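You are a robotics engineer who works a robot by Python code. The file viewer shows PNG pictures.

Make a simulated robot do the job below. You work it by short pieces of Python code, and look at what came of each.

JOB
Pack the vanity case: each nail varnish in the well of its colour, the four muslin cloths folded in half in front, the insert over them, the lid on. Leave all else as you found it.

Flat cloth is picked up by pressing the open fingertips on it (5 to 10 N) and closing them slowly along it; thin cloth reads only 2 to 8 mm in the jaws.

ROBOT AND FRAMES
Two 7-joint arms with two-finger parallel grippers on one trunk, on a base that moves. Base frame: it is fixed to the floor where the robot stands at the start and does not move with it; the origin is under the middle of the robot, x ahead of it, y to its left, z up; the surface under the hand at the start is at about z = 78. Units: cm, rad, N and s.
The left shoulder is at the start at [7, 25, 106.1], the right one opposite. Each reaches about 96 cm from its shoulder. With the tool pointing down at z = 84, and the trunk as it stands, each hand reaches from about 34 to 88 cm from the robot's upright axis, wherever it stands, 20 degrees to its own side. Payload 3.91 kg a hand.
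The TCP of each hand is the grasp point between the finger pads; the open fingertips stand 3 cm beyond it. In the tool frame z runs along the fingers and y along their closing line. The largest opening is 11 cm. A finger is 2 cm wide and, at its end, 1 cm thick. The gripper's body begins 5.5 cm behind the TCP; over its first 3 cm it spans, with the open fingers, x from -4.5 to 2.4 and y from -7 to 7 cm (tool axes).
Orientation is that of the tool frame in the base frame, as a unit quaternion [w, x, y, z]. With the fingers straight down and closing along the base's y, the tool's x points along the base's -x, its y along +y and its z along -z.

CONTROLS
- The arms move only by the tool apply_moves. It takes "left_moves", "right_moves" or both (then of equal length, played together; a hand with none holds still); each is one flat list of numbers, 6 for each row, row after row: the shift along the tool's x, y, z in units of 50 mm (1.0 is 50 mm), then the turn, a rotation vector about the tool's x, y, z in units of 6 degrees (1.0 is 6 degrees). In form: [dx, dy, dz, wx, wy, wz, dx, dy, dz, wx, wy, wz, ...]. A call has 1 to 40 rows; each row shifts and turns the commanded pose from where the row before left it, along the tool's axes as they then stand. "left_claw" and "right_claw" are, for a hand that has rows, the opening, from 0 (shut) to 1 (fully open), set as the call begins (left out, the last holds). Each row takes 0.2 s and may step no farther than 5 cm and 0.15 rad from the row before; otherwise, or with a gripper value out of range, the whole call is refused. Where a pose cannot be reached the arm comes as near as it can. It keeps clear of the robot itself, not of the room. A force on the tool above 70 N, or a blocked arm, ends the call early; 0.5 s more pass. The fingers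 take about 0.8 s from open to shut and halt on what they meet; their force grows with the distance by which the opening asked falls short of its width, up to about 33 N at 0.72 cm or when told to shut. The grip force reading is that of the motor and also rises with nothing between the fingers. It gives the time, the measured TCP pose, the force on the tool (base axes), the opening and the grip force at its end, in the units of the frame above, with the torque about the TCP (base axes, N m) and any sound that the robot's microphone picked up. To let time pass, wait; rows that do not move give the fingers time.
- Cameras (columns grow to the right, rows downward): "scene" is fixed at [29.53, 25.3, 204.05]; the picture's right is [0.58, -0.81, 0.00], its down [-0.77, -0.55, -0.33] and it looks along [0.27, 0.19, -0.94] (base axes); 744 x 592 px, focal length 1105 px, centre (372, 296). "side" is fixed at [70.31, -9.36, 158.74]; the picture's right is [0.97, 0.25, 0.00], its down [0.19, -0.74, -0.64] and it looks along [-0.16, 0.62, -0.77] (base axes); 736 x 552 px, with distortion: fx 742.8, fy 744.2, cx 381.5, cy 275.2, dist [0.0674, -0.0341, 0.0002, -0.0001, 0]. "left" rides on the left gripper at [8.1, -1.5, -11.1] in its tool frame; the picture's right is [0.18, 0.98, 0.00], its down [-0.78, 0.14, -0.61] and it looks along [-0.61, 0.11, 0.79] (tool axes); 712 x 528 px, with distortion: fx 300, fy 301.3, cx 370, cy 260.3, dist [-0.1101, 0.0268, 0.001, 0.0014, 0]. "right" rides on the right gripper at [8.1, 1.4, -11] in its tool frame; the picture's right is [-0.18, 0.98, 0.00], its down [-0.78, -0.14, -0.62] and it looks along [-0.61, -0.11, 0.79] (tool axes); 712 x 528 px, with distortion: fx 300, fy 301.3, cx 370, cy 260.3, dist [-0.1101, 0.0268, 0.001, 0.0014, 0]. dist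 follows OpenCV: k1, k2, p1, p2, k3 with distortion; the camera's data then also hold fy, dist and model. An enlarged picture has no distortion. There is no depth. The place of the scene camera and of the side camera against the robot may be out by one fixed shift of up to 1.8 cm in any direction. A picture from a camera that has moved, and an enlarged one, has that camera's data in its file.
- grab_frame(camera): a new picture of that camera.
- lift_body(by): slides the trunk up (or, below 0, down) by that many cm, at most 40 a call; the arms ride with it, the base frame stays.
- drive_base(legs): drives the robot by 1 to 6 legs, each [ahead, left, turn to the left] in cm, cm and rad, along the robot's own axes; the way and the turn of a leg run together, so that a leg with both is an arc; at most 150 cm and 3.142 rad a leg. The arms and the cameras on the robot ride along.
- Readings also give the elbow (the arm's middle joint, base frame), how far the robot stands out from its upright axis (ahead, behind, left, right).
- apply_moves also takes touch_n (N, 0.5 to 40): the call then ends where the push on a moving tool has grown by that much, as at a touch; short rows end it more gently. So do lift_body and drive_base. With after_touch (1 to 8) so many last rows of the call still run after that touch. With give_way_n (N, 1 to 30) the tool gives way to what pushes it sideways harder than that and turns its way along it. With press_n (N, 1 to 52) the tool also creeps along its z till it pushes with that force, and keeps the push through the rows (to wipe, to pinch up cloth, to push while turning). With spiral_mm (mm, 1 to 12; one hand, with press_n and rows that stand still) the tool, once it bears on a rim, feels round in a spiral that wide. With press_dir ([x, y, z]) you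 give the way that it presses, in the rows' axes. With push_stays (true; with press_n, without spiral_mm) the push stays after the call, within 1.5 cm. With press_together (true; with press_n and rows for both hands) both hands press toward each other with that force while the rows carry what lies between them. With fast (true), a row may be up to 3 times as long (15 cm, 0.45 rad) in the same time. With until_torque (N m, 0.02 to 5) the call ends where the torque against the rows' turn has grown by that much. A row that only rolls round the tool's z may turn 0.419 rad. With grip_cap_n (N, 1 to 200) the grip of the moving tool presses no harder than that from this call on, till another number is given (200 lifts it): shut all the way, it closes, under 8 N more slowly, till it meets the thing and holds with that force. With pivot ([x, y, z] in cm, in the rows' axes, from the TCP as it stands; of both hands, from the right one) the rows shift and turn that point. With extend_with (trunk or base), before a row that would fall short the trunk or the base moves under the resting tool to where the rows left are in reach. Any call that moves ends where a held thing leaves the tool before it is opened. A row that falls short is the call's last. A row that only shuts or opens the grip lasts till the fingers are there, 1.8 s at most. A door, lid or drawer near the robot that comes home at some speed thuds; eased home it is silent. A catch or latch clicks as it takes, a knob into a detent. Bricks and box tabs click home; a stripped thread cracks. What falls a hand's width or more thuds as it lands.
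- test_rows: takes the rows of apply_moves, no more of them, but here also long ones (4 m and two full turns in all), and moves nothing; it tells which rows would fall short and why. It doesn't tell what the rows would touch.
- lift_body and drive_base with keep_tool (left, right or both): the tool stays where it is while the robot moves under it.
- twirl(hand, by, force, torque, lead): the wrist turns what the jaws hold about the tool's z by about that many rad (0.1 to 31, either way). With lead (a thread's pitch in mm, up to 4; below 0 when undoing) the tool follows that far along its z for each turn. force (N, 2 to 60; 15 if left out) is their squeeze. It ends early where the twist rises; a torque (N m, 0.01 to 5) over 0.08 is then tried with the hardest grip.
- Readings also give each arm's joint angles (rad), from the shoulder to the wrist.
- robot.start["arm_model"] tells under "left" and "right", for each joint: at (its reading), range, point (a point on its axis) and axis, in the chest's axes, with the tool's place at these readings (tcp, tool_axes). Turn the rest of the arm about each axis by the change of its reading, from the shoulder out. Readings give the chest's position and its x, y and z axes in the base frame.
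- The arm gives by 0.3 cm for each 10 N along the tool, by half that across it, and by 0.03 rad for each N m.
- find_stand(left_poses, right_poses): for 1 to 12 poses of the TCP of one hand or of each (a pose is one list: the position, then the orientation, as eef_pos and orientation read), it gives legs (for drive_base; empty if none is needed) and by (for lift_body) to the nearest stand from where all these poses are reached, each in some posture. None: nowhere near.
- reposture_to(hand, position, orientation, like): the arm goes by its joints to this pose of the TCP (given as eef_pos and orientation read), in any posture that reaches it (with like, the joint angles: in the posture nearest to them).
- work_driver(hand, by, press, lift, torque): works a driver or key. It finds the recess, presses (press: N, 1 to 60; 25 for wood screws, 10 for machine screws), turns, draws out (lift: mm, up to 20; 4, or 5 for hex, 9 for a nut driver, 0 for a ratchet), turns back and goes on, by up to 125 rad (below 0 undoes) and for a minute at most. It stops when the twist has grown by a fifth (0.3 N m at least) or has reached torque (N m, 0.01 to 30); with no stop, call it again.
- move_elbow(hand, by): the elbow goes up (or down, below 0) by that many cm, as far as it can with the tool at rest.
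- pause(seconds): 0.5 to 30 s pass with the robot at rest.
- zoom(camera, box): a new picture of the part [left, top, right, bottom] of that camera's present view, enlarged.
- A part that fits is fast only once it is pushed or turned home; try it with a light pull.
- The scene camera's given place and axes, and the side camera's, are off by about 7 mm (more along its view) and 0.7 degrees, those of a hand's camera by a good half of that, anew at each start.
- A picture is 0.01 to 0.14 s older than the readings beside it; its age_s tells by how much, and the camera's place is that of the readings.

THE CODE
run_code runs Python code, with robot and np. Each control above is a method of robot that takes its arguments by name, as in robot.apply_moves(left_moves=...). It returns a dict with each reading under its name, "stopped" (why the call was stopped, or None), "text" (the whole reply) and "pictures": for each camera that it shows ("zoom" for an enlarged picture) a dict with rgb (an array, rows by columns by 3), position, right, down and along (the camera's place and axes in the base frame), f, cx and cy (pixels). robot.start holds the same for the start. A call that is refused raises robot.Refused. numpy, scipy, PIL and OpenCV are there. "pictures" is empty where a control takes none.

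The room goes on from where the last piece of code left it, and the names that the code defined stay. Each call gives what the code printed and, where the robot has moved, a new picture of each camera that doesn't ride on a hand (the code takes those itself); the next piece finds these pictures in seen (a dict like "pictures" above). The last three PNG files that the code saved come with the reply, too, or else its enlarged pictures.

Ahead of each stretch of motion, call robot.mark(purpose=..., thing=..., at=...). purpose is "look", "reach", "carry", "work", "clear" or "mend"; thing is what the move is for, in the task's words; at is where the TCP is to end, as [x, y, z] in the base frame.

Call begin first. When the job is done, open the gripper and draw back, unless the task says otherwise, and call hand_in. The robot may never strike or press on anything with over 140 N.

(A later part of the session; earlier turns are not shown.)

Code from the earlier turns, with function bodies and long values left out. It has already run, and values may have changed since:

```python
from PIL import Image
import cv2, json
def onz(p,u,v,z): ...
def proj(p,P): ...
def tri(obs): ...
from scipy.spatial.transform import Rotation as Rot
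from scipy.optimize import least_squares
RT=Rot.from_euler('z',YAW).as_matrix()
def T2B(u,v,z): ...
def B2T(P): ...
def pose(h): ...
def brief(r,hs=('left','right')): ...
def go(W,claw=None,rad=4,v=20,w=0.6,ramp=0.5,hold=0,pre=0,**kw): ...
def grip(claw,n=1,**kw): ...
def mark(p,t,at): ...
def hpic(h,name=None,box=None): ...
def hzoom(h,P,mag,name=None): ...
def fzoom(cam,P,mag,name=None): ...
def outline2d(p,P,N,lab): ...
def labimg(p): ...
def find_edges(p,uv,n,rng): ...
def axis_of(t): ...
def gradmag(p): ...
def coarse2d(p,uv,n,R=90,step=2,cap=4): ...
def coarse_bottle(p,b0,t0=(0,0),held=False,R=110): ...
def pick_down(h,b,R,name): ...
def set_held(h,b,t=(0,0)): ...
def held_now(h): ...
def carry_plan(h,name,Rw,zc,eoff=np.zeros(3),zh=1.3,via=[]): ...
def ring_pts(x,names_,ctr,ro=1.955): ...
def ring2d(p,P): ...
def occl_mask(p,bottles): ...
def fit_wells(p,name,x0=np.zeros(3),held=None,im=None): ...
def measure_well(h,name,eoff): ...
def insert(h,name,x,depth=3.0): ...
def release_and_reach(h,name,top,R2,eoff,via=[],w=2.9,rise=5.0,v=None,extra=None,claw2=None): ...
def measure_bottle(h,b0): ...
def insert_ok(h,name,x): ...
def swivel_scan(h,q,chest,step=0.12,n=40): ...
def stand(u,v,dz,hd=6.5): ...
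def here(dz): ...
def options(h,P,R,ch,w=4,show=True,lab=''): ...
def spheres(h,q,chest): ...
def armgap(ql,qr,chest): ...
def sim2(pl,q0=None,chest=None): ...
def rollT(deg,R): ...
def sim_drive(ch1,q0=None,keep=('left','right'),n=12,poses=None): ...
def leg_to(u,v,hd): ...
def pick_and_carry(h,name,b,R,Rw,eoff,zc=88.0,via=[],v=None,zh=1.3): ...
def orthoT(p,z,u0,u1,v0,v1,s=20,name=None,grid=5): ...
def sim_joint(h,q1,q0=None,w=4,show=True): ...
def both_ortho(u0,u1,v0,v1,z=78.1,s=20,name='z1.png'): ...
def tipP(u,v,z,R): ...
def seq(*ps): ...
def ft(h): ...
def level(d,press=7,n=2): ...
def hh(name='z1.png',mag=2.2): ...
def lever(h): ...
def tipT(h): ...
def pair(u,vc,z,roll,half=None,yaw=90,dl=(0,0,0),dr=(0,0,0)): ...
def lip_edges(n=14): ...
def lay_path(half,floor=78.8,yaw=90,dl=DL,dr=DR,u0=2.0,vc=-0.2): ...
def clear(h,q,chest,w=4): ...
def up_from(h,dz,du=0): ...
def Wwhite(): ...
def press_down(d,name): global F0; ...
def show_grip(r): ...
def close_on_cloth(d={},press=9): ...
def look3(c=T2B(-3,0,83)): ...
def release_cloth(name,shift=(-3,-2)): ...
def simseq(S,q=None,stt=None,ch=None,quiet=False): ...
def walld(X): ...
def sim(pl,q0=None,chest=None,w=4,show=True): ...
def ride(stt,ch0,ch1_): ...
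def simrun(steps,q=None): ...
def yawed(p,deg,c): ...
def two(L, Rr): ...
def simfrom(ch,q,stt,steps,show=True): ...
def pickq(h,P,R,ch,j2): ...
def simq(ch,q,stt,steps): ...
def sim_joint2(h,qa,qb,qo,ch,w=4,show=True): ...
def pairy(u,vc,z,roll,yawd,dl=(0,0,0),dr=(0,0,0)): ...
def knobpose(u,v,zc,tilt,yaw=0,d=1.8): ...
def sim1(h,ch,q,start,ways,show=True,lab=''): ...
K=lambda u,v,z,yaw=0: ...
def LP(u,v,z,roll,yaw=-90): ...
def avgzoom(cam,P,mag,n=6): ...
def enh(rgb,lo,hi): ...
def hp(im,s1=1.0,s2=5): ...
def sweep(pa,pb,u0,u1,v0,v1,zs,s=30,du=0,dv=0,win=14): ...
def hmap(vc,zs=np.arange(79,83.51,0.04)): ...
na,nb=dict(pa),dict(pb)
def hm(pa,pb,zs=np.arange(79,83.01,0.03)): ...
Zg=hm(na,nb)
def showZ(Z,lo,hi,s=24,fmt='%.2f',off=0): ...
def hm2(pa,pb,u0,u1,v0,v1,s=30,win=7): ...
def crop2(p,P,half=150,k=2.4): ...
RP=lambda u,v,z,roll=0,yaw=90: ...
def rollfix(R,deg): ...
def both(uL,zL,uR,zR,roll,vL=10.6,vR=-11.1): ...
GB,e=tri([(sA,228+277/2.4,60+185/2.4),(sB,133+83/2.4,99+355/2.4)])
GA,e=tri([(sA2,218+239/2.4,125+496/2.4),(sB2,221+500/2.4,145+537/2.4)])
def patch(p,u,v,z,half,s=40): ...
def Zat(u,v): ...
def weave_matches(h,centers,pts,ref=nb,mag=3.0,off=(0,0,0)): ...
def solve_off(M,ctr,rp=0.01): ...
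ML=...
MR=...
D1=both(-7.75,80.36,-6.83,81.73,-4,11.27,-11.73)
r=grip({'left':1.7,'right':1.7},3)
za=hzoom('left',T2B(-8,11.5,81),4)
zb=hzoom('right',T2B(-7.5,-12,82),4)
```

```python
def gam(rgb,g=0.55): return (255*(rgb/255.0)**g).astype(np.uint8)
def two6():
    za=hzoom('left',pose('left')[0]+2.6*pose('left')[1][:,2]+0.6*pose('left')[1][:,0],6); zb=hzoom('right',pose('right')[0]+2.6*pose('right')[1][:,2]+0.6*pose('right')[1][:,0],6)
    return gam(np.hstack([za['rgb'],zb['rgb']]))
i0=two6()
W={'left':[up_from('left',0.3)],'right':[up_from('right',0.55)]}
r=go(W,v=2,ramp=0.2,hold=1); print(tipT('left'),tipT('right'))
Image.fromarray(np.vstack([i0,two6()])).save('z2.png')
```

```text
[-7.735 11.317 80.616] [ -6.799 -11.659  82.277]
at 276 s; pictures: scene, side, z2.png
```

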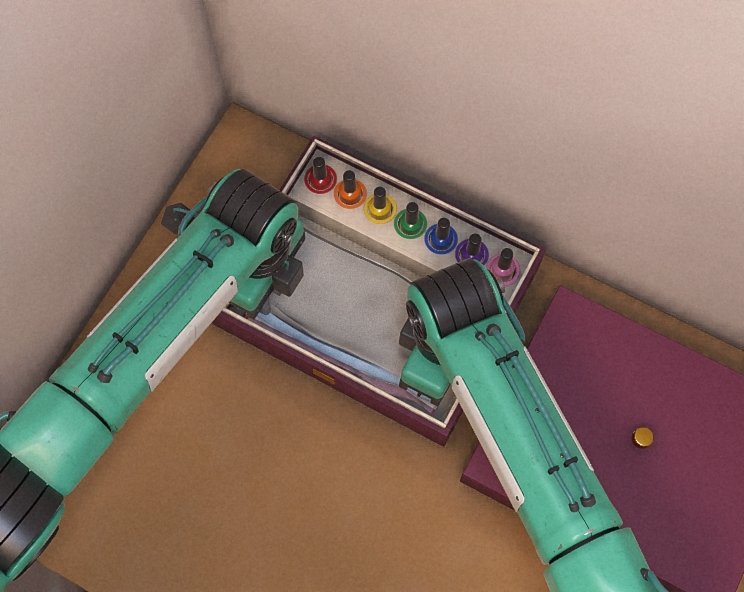

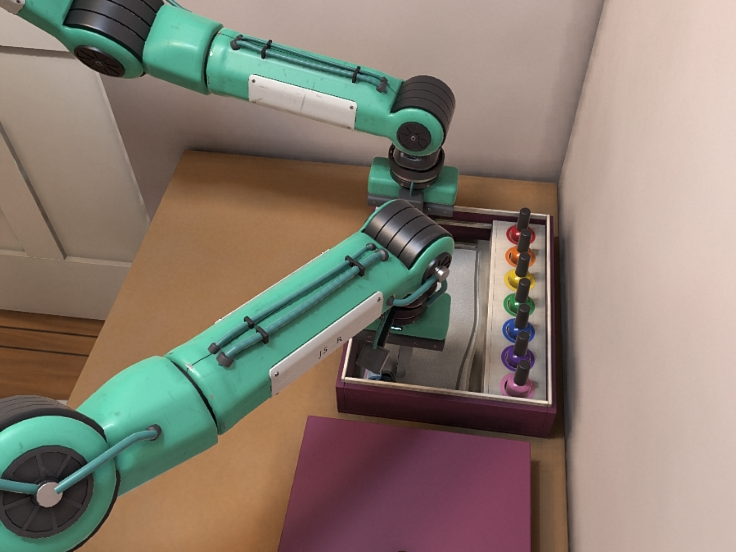

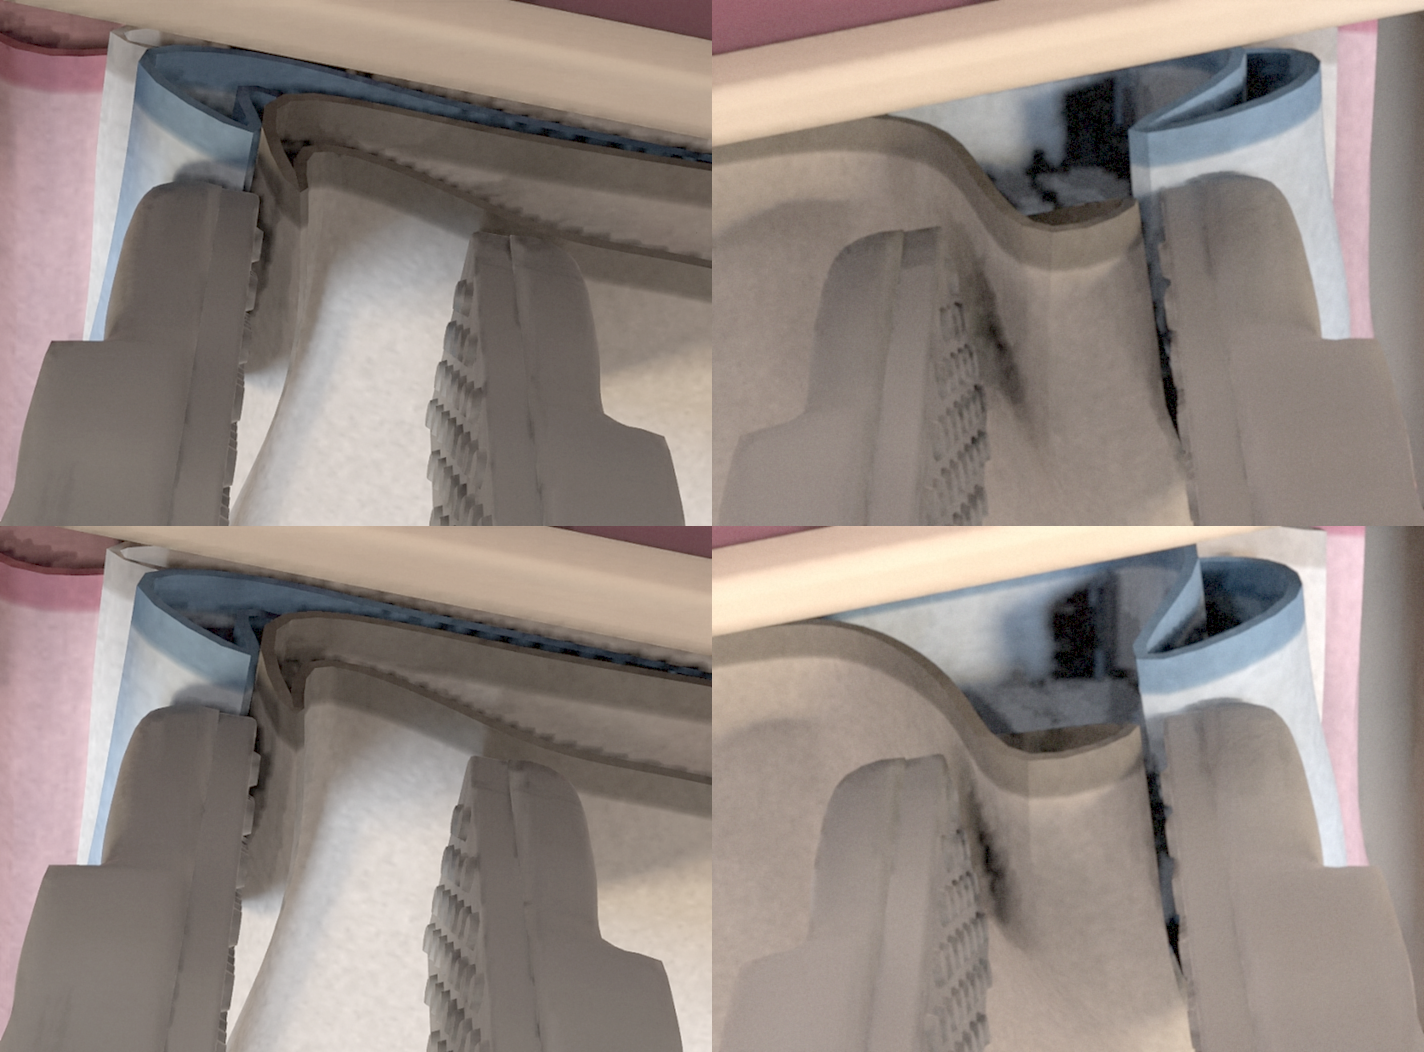

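```python
W={'left':[up_from('left',0.02,0.4),up_from('left',-0.42,0.42)],'right':[up_from('right',0.05,0.5),up_from('right',-0.65,0.55)]}
r=go(W,v=2,rad=0.1,ramp=0.2,hold=1); print(tipT('left'),tipT('right'))
i1=two6(); Image.fromarray(i1).save('z2.png')
s1=fzoom('side',T2B(-7.5,-11,83),6); Image.fromarray(gam(s1['rgb'],0.7)).save('z3.png')
```

```text
[-7.366 11.254 80.238] [ -6.253 -11.651  81.638]
at 278 s; pictures: scene, side, z2.png, z3.png
```

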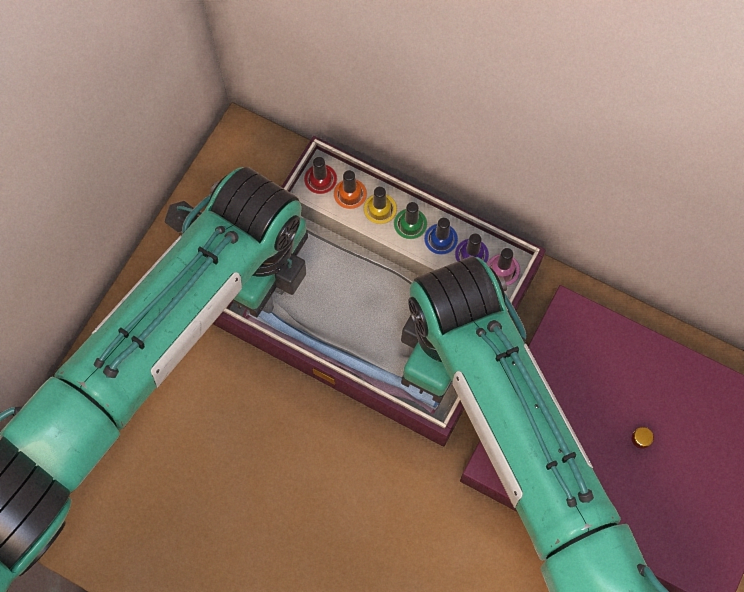

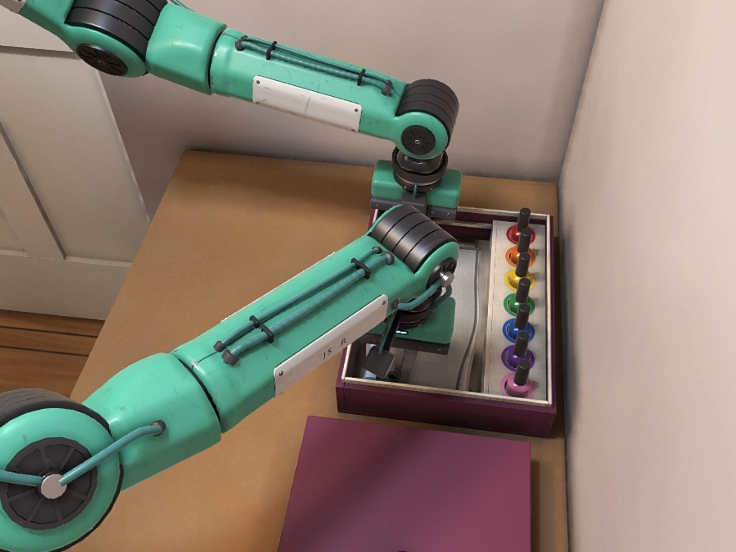

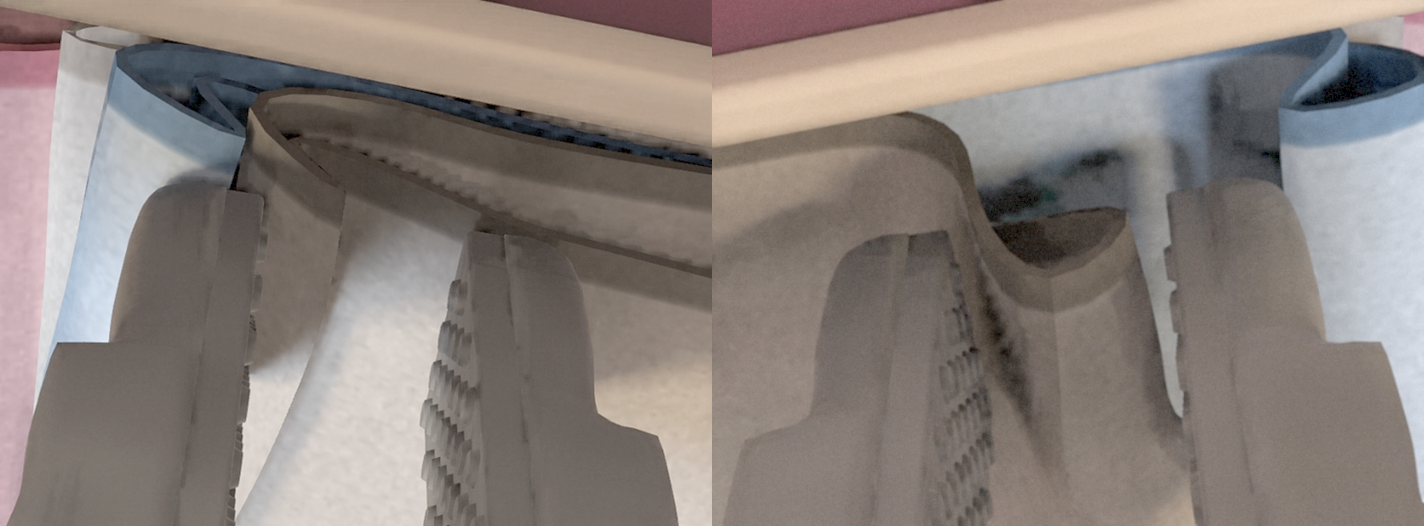

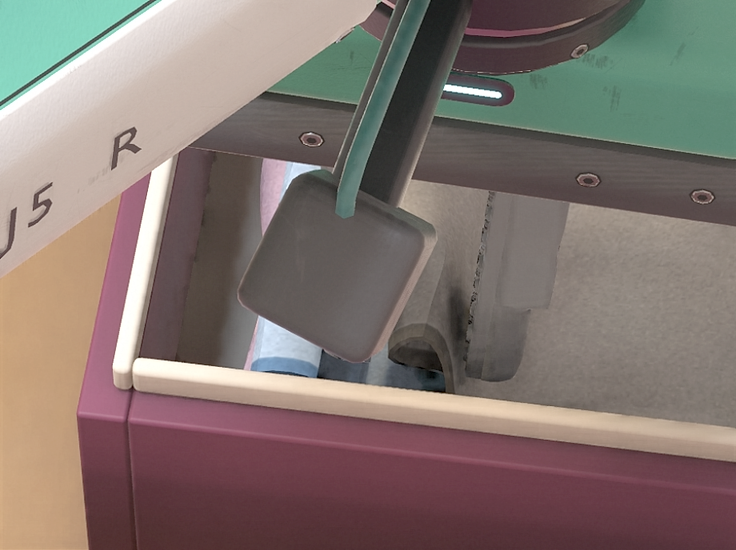

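```python
W={'left':[up_from('left',-0.17,-0.5)],'right':[up_from('right',-0.15,-0.1)]}
r=go(W,claw={'left':0,'right':0},v=2,ramp=0.1,hold=6,grip_cap_n=6); brief(r); print(tipT('left'),tipT('right'))
i1=two6(); Image.fromarray(i1).save('z2.png')
```

```text
stopped: None t 279.6
  left T [-7.59 11.31 83.1 ] F [0.0, 0.1, 1.2] w 0.24 g 8.5 elbowT [-43.   14.1 109.4] q [0.764, 0.035, -0.6, 0.759, 0.433, -1.496, -1.464]
  right T [ -6.12 -11.7   84.47] F [-0.2, 0.0, -0.1] w 0.3 g 5.2 elbowT [-28.8 -39.9 109. ] q [0.752, 0.178, -0.927, 1.04, 0.733, -1.511, -0.67]
[-7.803 11.312 80.108] [ -6.336 -11.692  81.478]
at 280 s; pictures: scene, side, z2.png
```

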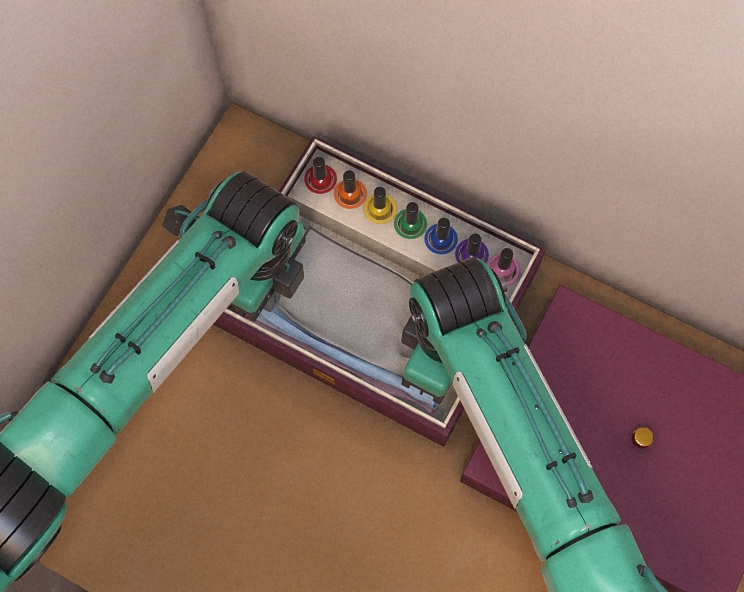

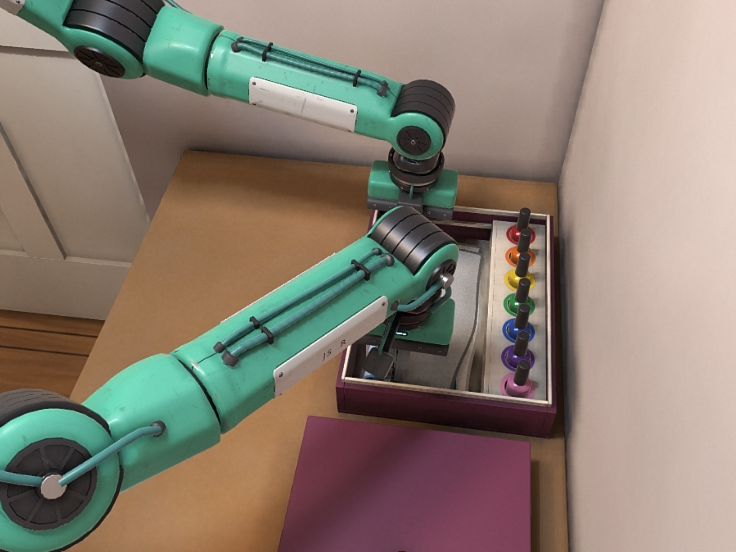

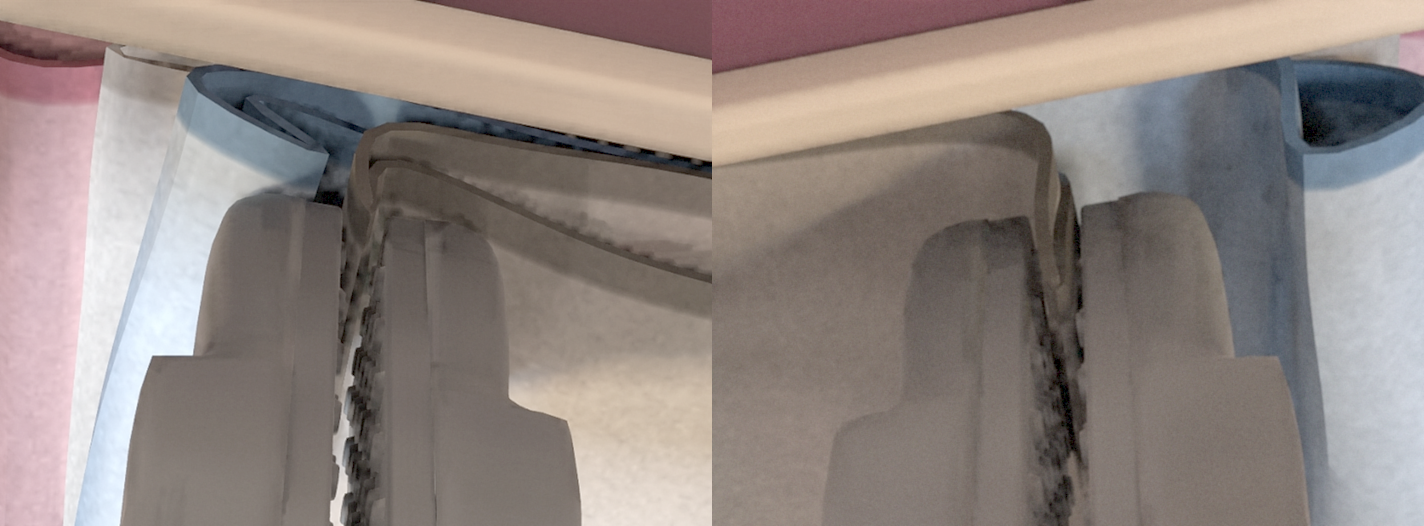

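```python
OL=np.array([-0.48,0.67,-0.21]); OR=np.array([0.15,-0.38,-0.12])
def bt(u,z,roll,vc=-0.33,sep=22.25,dz=1.2,du=0):
    return {'left':LP(u+OL[0],vc+sep/2+OL[1],z+OL[2],roll,-90),'right':LP(u+du+OR[0],vc-sep/2+OR[1],z-dz+OR[2],roll,90)}
U=[bt(-7.0,83.5,-1,sep=22.0,dz=-0.3,du=0.6),bt(-4.0,88.5,7,sep=22.15,dz=0.9,du=0.2),bt(0.3,93.2,11),bt(1.2,94.3,12)]
simrun([('lift',U)])
mark('mend','grey muslin cloth',U[-1]['left'][0])
r=go(seq(*U),v=[5,7,7,5],rad=2,pre=1,grip_cap_n=200,hold=2); brief(r)
a=hpic('left'); b=hpic('right'); Image.fromarray(np.hstack([a['rgb'],b['rgb']])).save('z1.png')
s1=fzoom('side',T2B(-1,0,85),2.4,'z2.png'); s2=fzoom('scene',T2B(-2,0,83),2.4,'z3.png')
```

```text
lift
l e0.000 arm 6.4 wrist 12.1 hand 7.0 low 98.3 elb [-41.  16. 112.] J2min 0.04 J3 0.60 J4 0.77..1.01 J6 1.54 J7 1.47
r e0.000 arm 13.0 wrist 12.0 hand 8.6 low 99.4 elb [-25. -42. 113.] J2min 0.18 J3 0.94 J4 1.04..1.22 J6 1.54 J7 0.66
arm gap min 11.5 end 11.7
stopped: None t 283.5
  left T [-0.02 11.35 96.98] F [0.3, 0.0, 0.0] w 0.22 g 33.5 elbowT [-41.   15.9 112.2] q [0.857, 0.065, -0.565, 0.983, 0.426, -1.513, -1.424]
  right T [  0.69 -11.79  95.94] F [-0.1, -0.1, -0.3] w 0.3 g 5.6 elbowT [-25.5 -41.8 112.6] q [0.866, 0.248, -0.925, 1.227, 0.607, -1.55, -0.599]
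at 284 s; pictures: scene, side, z1.png, z2.png, z3.png
```

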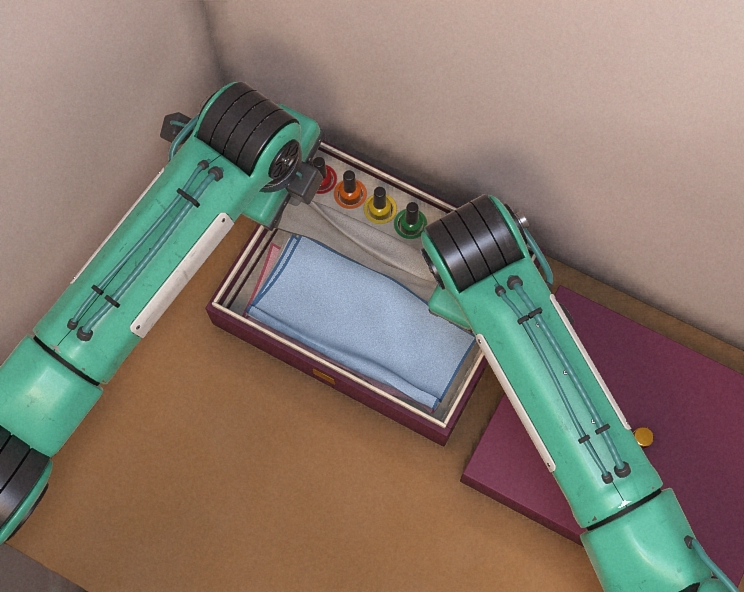

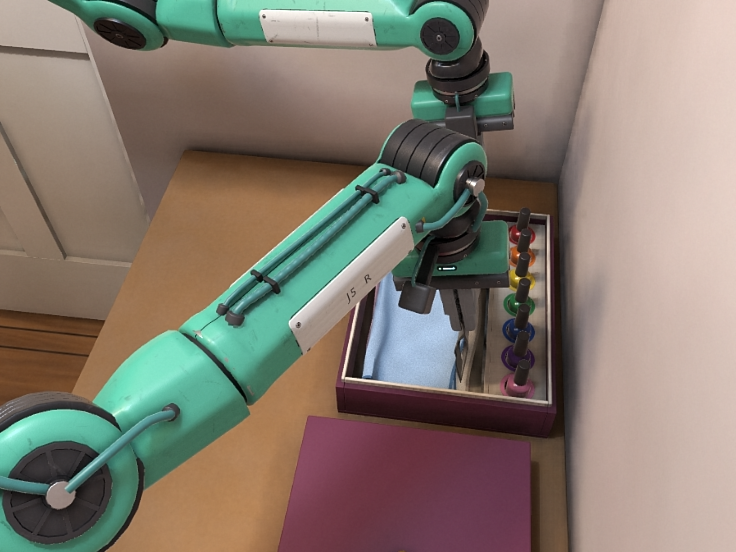

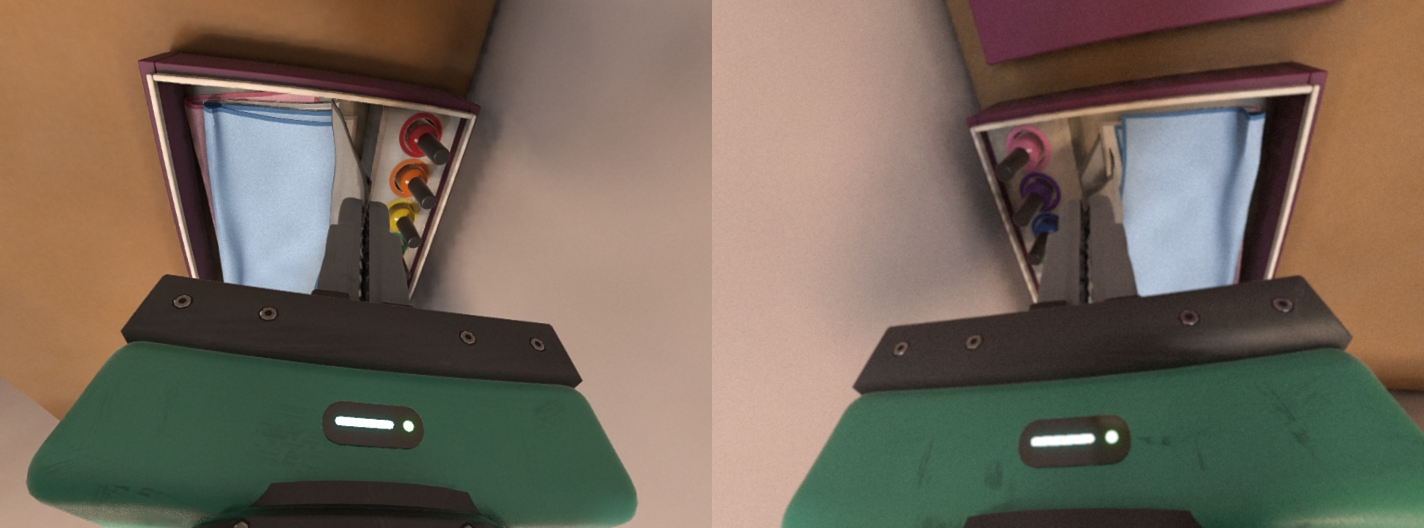

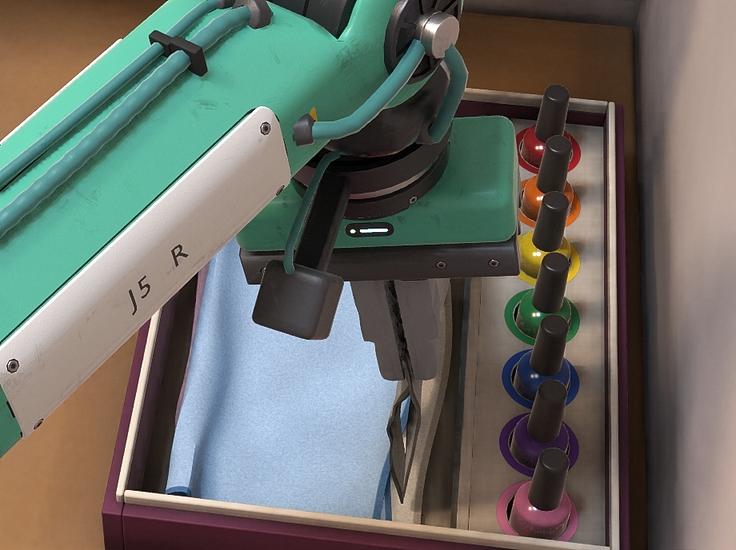

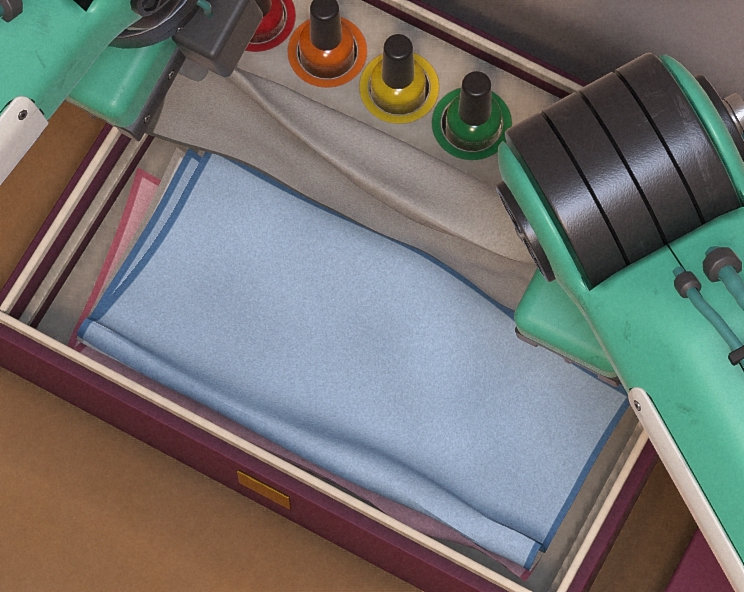

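```python
za=hzoom('left',T2B(1,12,86),3.5); zb=hzoom('right',T2B(1,-11.5,86),3.5); Image.fromarray(gam(np.hstack([za['rgb'],zb['rgb']]),0.7)).save('z1.png')
s3=fzoom('side',T2B(1,-11,87),6); Image.fromarray(gam(s3['rgb'],0.7)).save('z2.png')
s4=fzoom('scene',T2B(1,5,86),4.5); Image.fromarray(gam(s4['rgb'],0.8)).save('z3.png')
```

```text
at 284 s; pictures: z1.png, z2.png, z3.png
```

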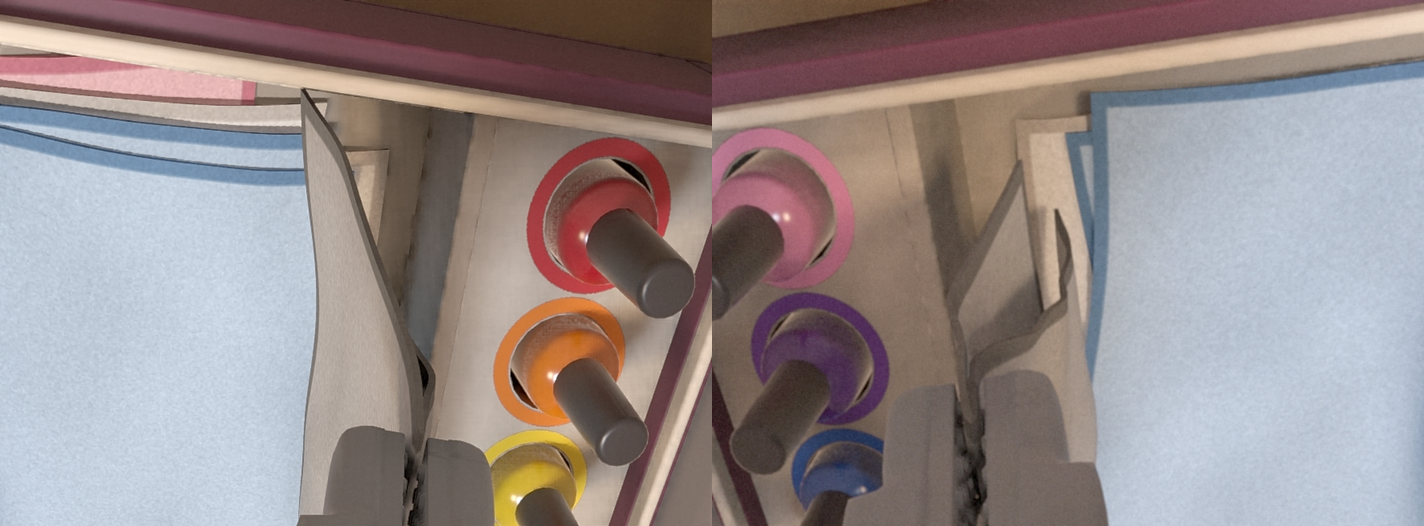

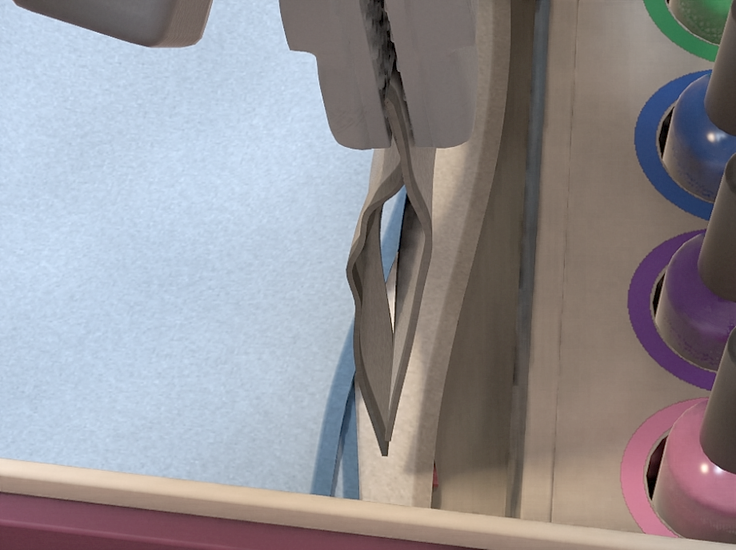

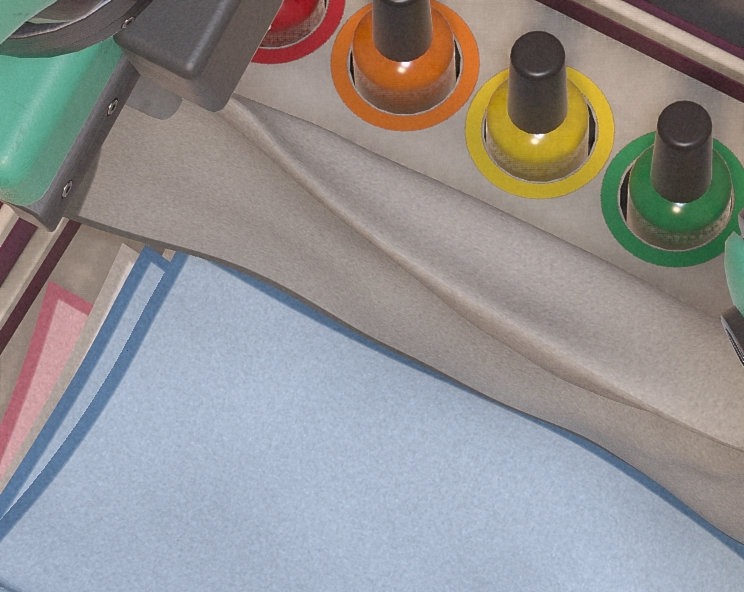

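```python
def shifted(p,off): q=dict(p); q['position']=np.array(p['position'])-RT@off; return q
zbT=shifted(zb,OR); zaT=shifted(za,OL)
for nm,obs in [('R near',[(zbT,1058-712,208),(s3,385,456)]),('R far',[(zbT,1020-712,160),(s3,392,440)]),('R near/far swapped',[(zbT,1020-712,160),(s3,385,456)]),('L near',[(zaT,303,88),(s2,150,133)])]:
    X,e=tri(obs); print(nm,B2T(X).round(2),e)
for z in (82,83,84,85):
    print(z,'Rnear',B2T(onz(zbT,346,208,z)).round(1),'Rfar',B2T(onz(zbT,308,160,z)).round(1),'| side',B2T(onz(s3,385,456,z)).round(1),B2T(onz(s3,392,440,z)).round(1),'| L',B2T(onz(zaT,303,88,z)).round(1),B2T(onz(s2,150,133,z)).round(1))
print(B2T(s3['position']),B2T(zbT['position']),B2T(s2['position']))
```

```text
R near [  1.84 -10.55  79.99] [0.01, 0.01]
R far [  1.75 -13.13  84.66] [0.04, 0.04]
R near/far swapped [  1.78 -13.    83.98] [0.08, 0.08]
L near [ 0.5  14.05 81.75] [0.14, 0.14]
82 Rnear [  1.5 -11.2  82. ] Rfar [  2.3 -12.4  82. ] | side [  1.8 -11.8  82. ] [  1.9 -11.4  82. ] | L [ 0.3 14.2 82. ] [ 0.6 13.9 82. ]
83 Rnear [  1.3 -11.5  83. ] Rfar [  2.1 -12.7  83. ] | side [  1.7 -12.4  83. ] [  1.9 -12.1  83. ] | L [ 0.2 14.3 83. ] [ 0.2 13.6 83. ]
84 Rnear [  1.1 -11.8  84. ] Rfar [  1.9 -13.   84. ] | side [  1.7 -13.1  84. ] [  1.8 -12.7  84. ] | L [ 0.1 14.5 84. ] [-0.1 13.4 84. ]
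85 Rnear [  1.  -12.2  85. ] Rfar [  1.6 -13.2  85. ] | side [  1.7 -13.7  85. ] [  1.8 -13.3  85. ] | L [-0.  14.7 85. ] [-0.4 13.1 85. ]
[ -1.099 -59.492 157.726] [ -2.704 -19.028 106.376] [-38.73  -20.859 203.165]
at 284 s; pictures: none, as the robot has not moved
```

```python
def b2(uL,zL,uR,zR,roll,vc,sep=22.2):
    d=np.sqrt(sep**2+1.2**2-(uL-uR)**2-(zL-zR)**2) if abs(zL-zR)>1.2 else sep-0.5*((uL-uR)**2)/sep
    return {'left':LP(uL+OL[0],vc+d/2+OL[1],zL+OL[2],roll,-90),'right':LP(uR+OR[0],vc-d/2+OR[1],zR+OR[2],roll,90)}
Lp=[b2(1.7,92.5,1.7,91.7,12,-0.95),b2(4.7,91.5,4.4,91.2,12,-0.95),b2(4.7,89.7,3.9,90.1,12,-0.9),b2(3.3,88.7,2.9,88.0,12,-0.6)]
simrun([('lay',Lp)])
mark('mend','grey muslin cloth',Lp[-1]['left'][0])
r=go(seq(*Lp),v=3.2,rad=0.7,ramp=0.3); brief(r)
def views():
    global za,zb,s3,s4
    za=hzoom('left',T2B(1.5,11,82),3.2); zb=hzoom('right',T2B(1.5,-11.5,82),3.2); Image.fromarray(gam(np.hstack([za['rgb'],zb['rgb']]),0.7)).save('z1.png')
    s3=fzoom('side',T2B(1,-9,83),5); Image.fromarray(gam(s3['rgb'],0.7)).save('z2.png')
    s4=fzoom('scene',T2B(0,1,82),2.8); Image.fromarray(gam(s4['rgb'],0.8)).save('z3.png')
views()
```

```text
lay
l e0.000 arm 7.0 wrist 10.3 hand 5.7 low 105.5 elb [-39.  13. 114.] J2min -0.04 J3 0.57 J4 0.61..0.94 J6 1.48 J7 1.50
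r e0.000 arm 10.2 wrist 9.2 hand 5.7 low 104.9 elb [-26. -40. 112.] J2min 0.20 J3 0.94 J4 1.04..1.20 J6 1.53 J7 0.67
arm gap min 11.6 end 11.7
stopped: None t 287.9
  left T [ 2.21 11.16 91.36] F [0.5, -0.2, 0.4] w 0.22 g 33.1 elbowT [-39.2  13.6 113.6] q [0.902, -0.003, -0.572, 0.709, 0.419, -1.311, -1.482]
  right T [  2.48 -12.04  90.92] F [0.2, 0.0, -0.6] w 0.3 g 5.4 elbowT [-26.  -40.2 112. ] q [0.853, 0.206, -0.935, 1.059, 0.586, -1.419, -0.656]
at 288 s; pictures: scene, side, z1.png, z2.png, z3.png
```

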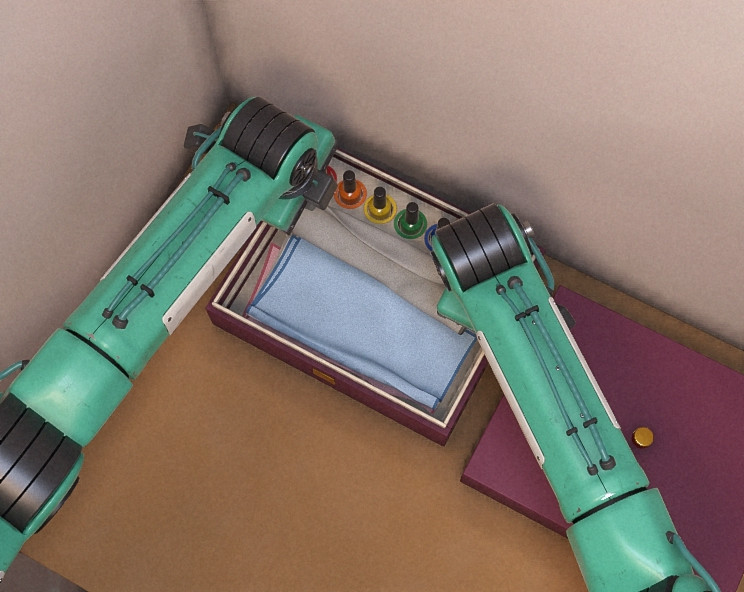

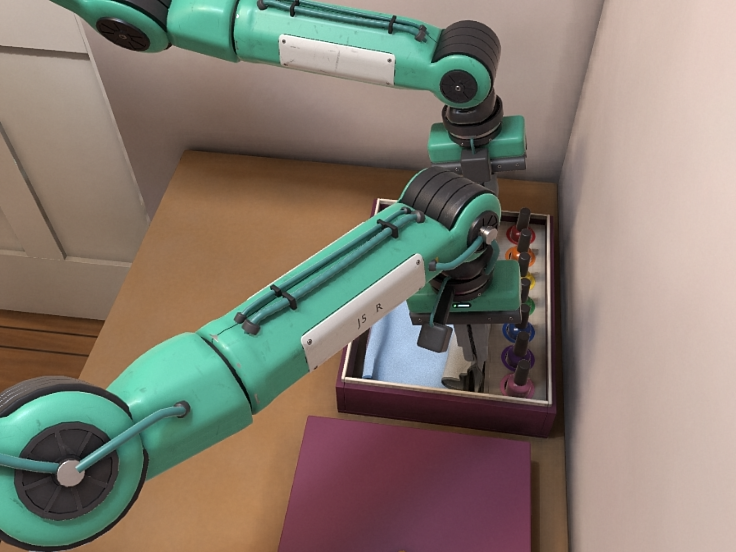

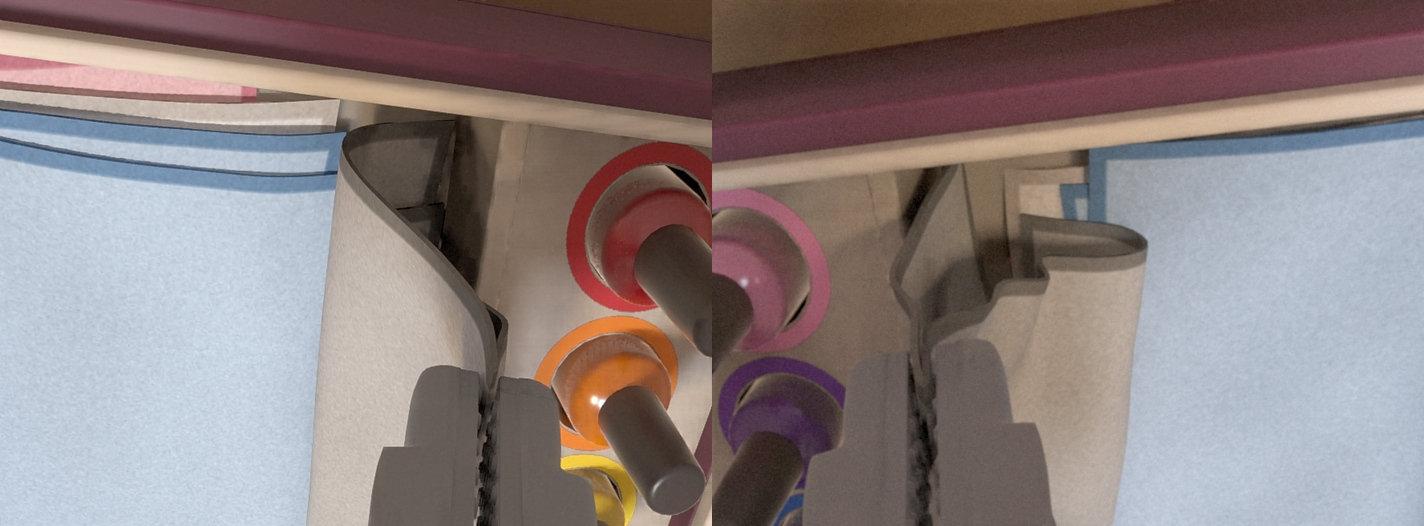

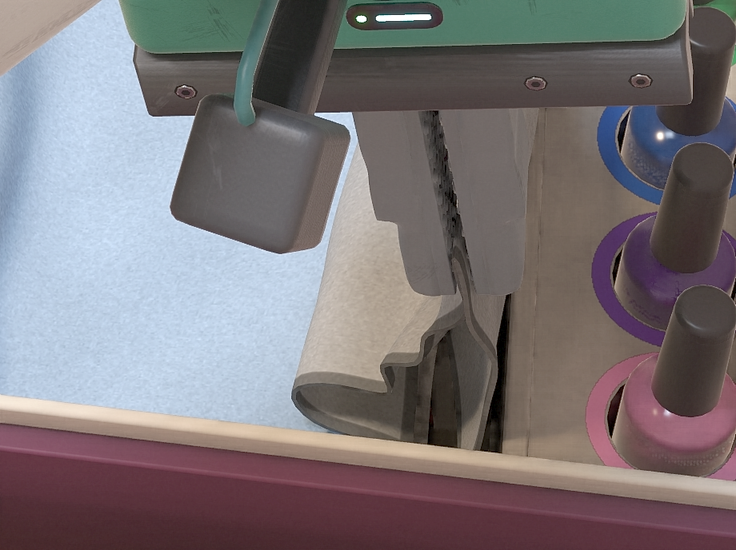

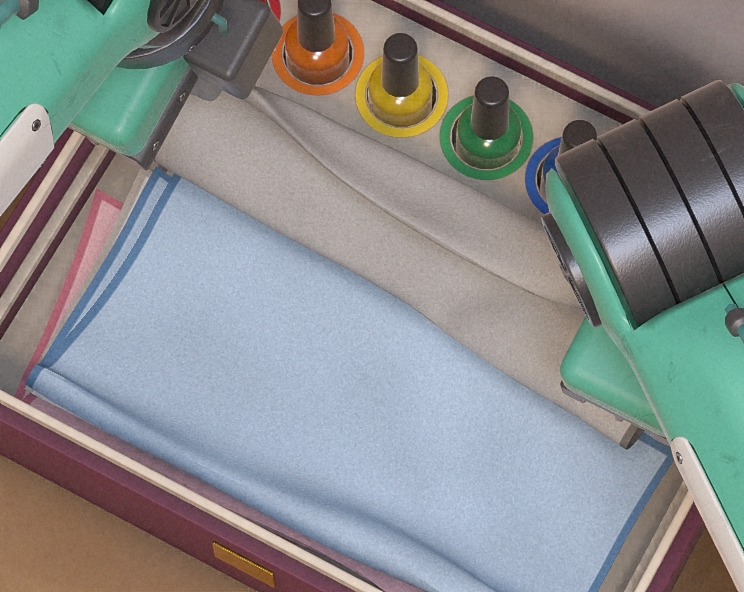

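```python
zbT=shifted(zb,OR); zaT=shifted(za,OL)
for z in (79.0,79.5,80.5,82):
    print(z,'L lower',B2T(onz(zaT,456,121,z)).round(1),'L top?',B2T(onz(zaT,443,205,z)).round(1),'| R lower',B2T(onz(zbT,1022-712,213,z)).round(1),'R top',B2T(onz(zbT,950-712,166,z)).round(1))
z1=hzoom('left',T2B(3,11.5,80),6); z2=hzoom('right',T2B(3,-12.5,80),6); Image.fromarray(gam(np.hstack([z1['rgb'],z2['rgb']]),0.5)).save('z1.png')
```

```text
79.0 L lower [ 4.3 13.2 79. ] L top? [ 4.2 11.1 79. ] | R lower [  2.5 -11.5  79. ] R top [  4.1 -12.9  79. ]
79.5 L lower [ 4.1 13.3 79.5] L top? [ 4.1 11.3 79.5] | R lower [  2.4 -11.7  79.5] R top [  4.  -13.   79.5]
80.5 L lower [ 3.9 13.5 80.5] L top? [ 3.9 11.6 80.5] | R lower [  2.3 -12.   80.5] R top [  3.8 -13.3  80.5]
82 L lower [ 3.6 13.9 82. ] L top? [ 3.6 12.1 82. ] | R lower [  2.  -12.6  82. ] R top [  3.4 -13.7  82. ]
at 288 s; pictures: z1.png
```

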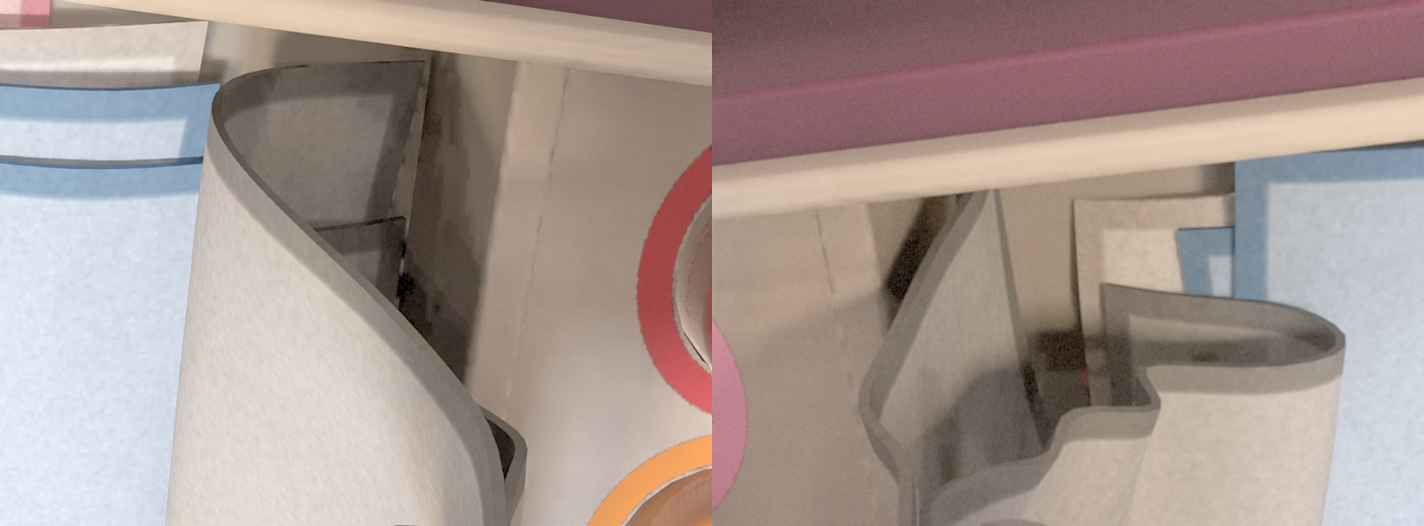

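```python
Lp=[b2(0.0,87.0,0.2,86.4,13,0.0),b2(-3.8,84.5,-2.8,84.1,14,0.45),b2(-7.2,82.3,-5.5,82.3,14,0.55)]
simrun([('lay',Lp)])
mark('mend','grey muslin cloth',Lp[-1]['left'][0])
r=go(seq(*Lp),v=4.5,rad=2,ramp=0.4); brief(r)
za=hzoom('left',T2B(-2.5,11.5,81),2.1); zb=hzoom('right',T2B(-2.5,-11.5,81),2.1); Image.fromarray(gam(np.hstack([za['rgb'],zb['rgb']]),0.7)).save('z1.png')
s3=fzoom('side',T2B(-3,-4,82),3); Image.fromarray(gam(s3['rgb'],0.8)).save('z2.png')
s4=fzoom('scene',T2B(-2,0,81),2.6); Image.fromarray(gam(s4['rgb'],0.8)).save('z3.png')
```

```text
lay
l e0.000 arm 5.0 wrist 11.2 hand 6.2 low 98.1 elb [-50.  18. 105.] J2min 0.01 J3 0.58 J4 0.73..1.15 J6 1.34 J7 1.48
r e0.000 arm 11.8 wrist 10.9 hand 7.3 low 99.0 elb [-30. -42. 107.] J2min 0.20 J3 1.00 J4 1.05..1.24 J6 1.41 J7 0.65
arm gap min 11.6 end 11.7
stopped: None t 291.9
  left T [-8.4  12.33 85.15] F [0.5, -0.1, 0.2] w 0.22 g 33.6 elbowT [-50.   17.3 104.7] q [0.576, 0.157, -0.562, 1.162, 0.372, -1.36, -1.405]
  right T [ -6.06 -10.85  85.  ] F [-0.1, -0.2, -0.5] w 0.3 g 5.4 elbowT [-30.1 -42.6 107.6] q [0.695, 0.237, -1.021, 1.25, 0.469, -1.384, -0.466]
at 292 s; pictures: scene, side, z1.png, z2.png, z3.png
```

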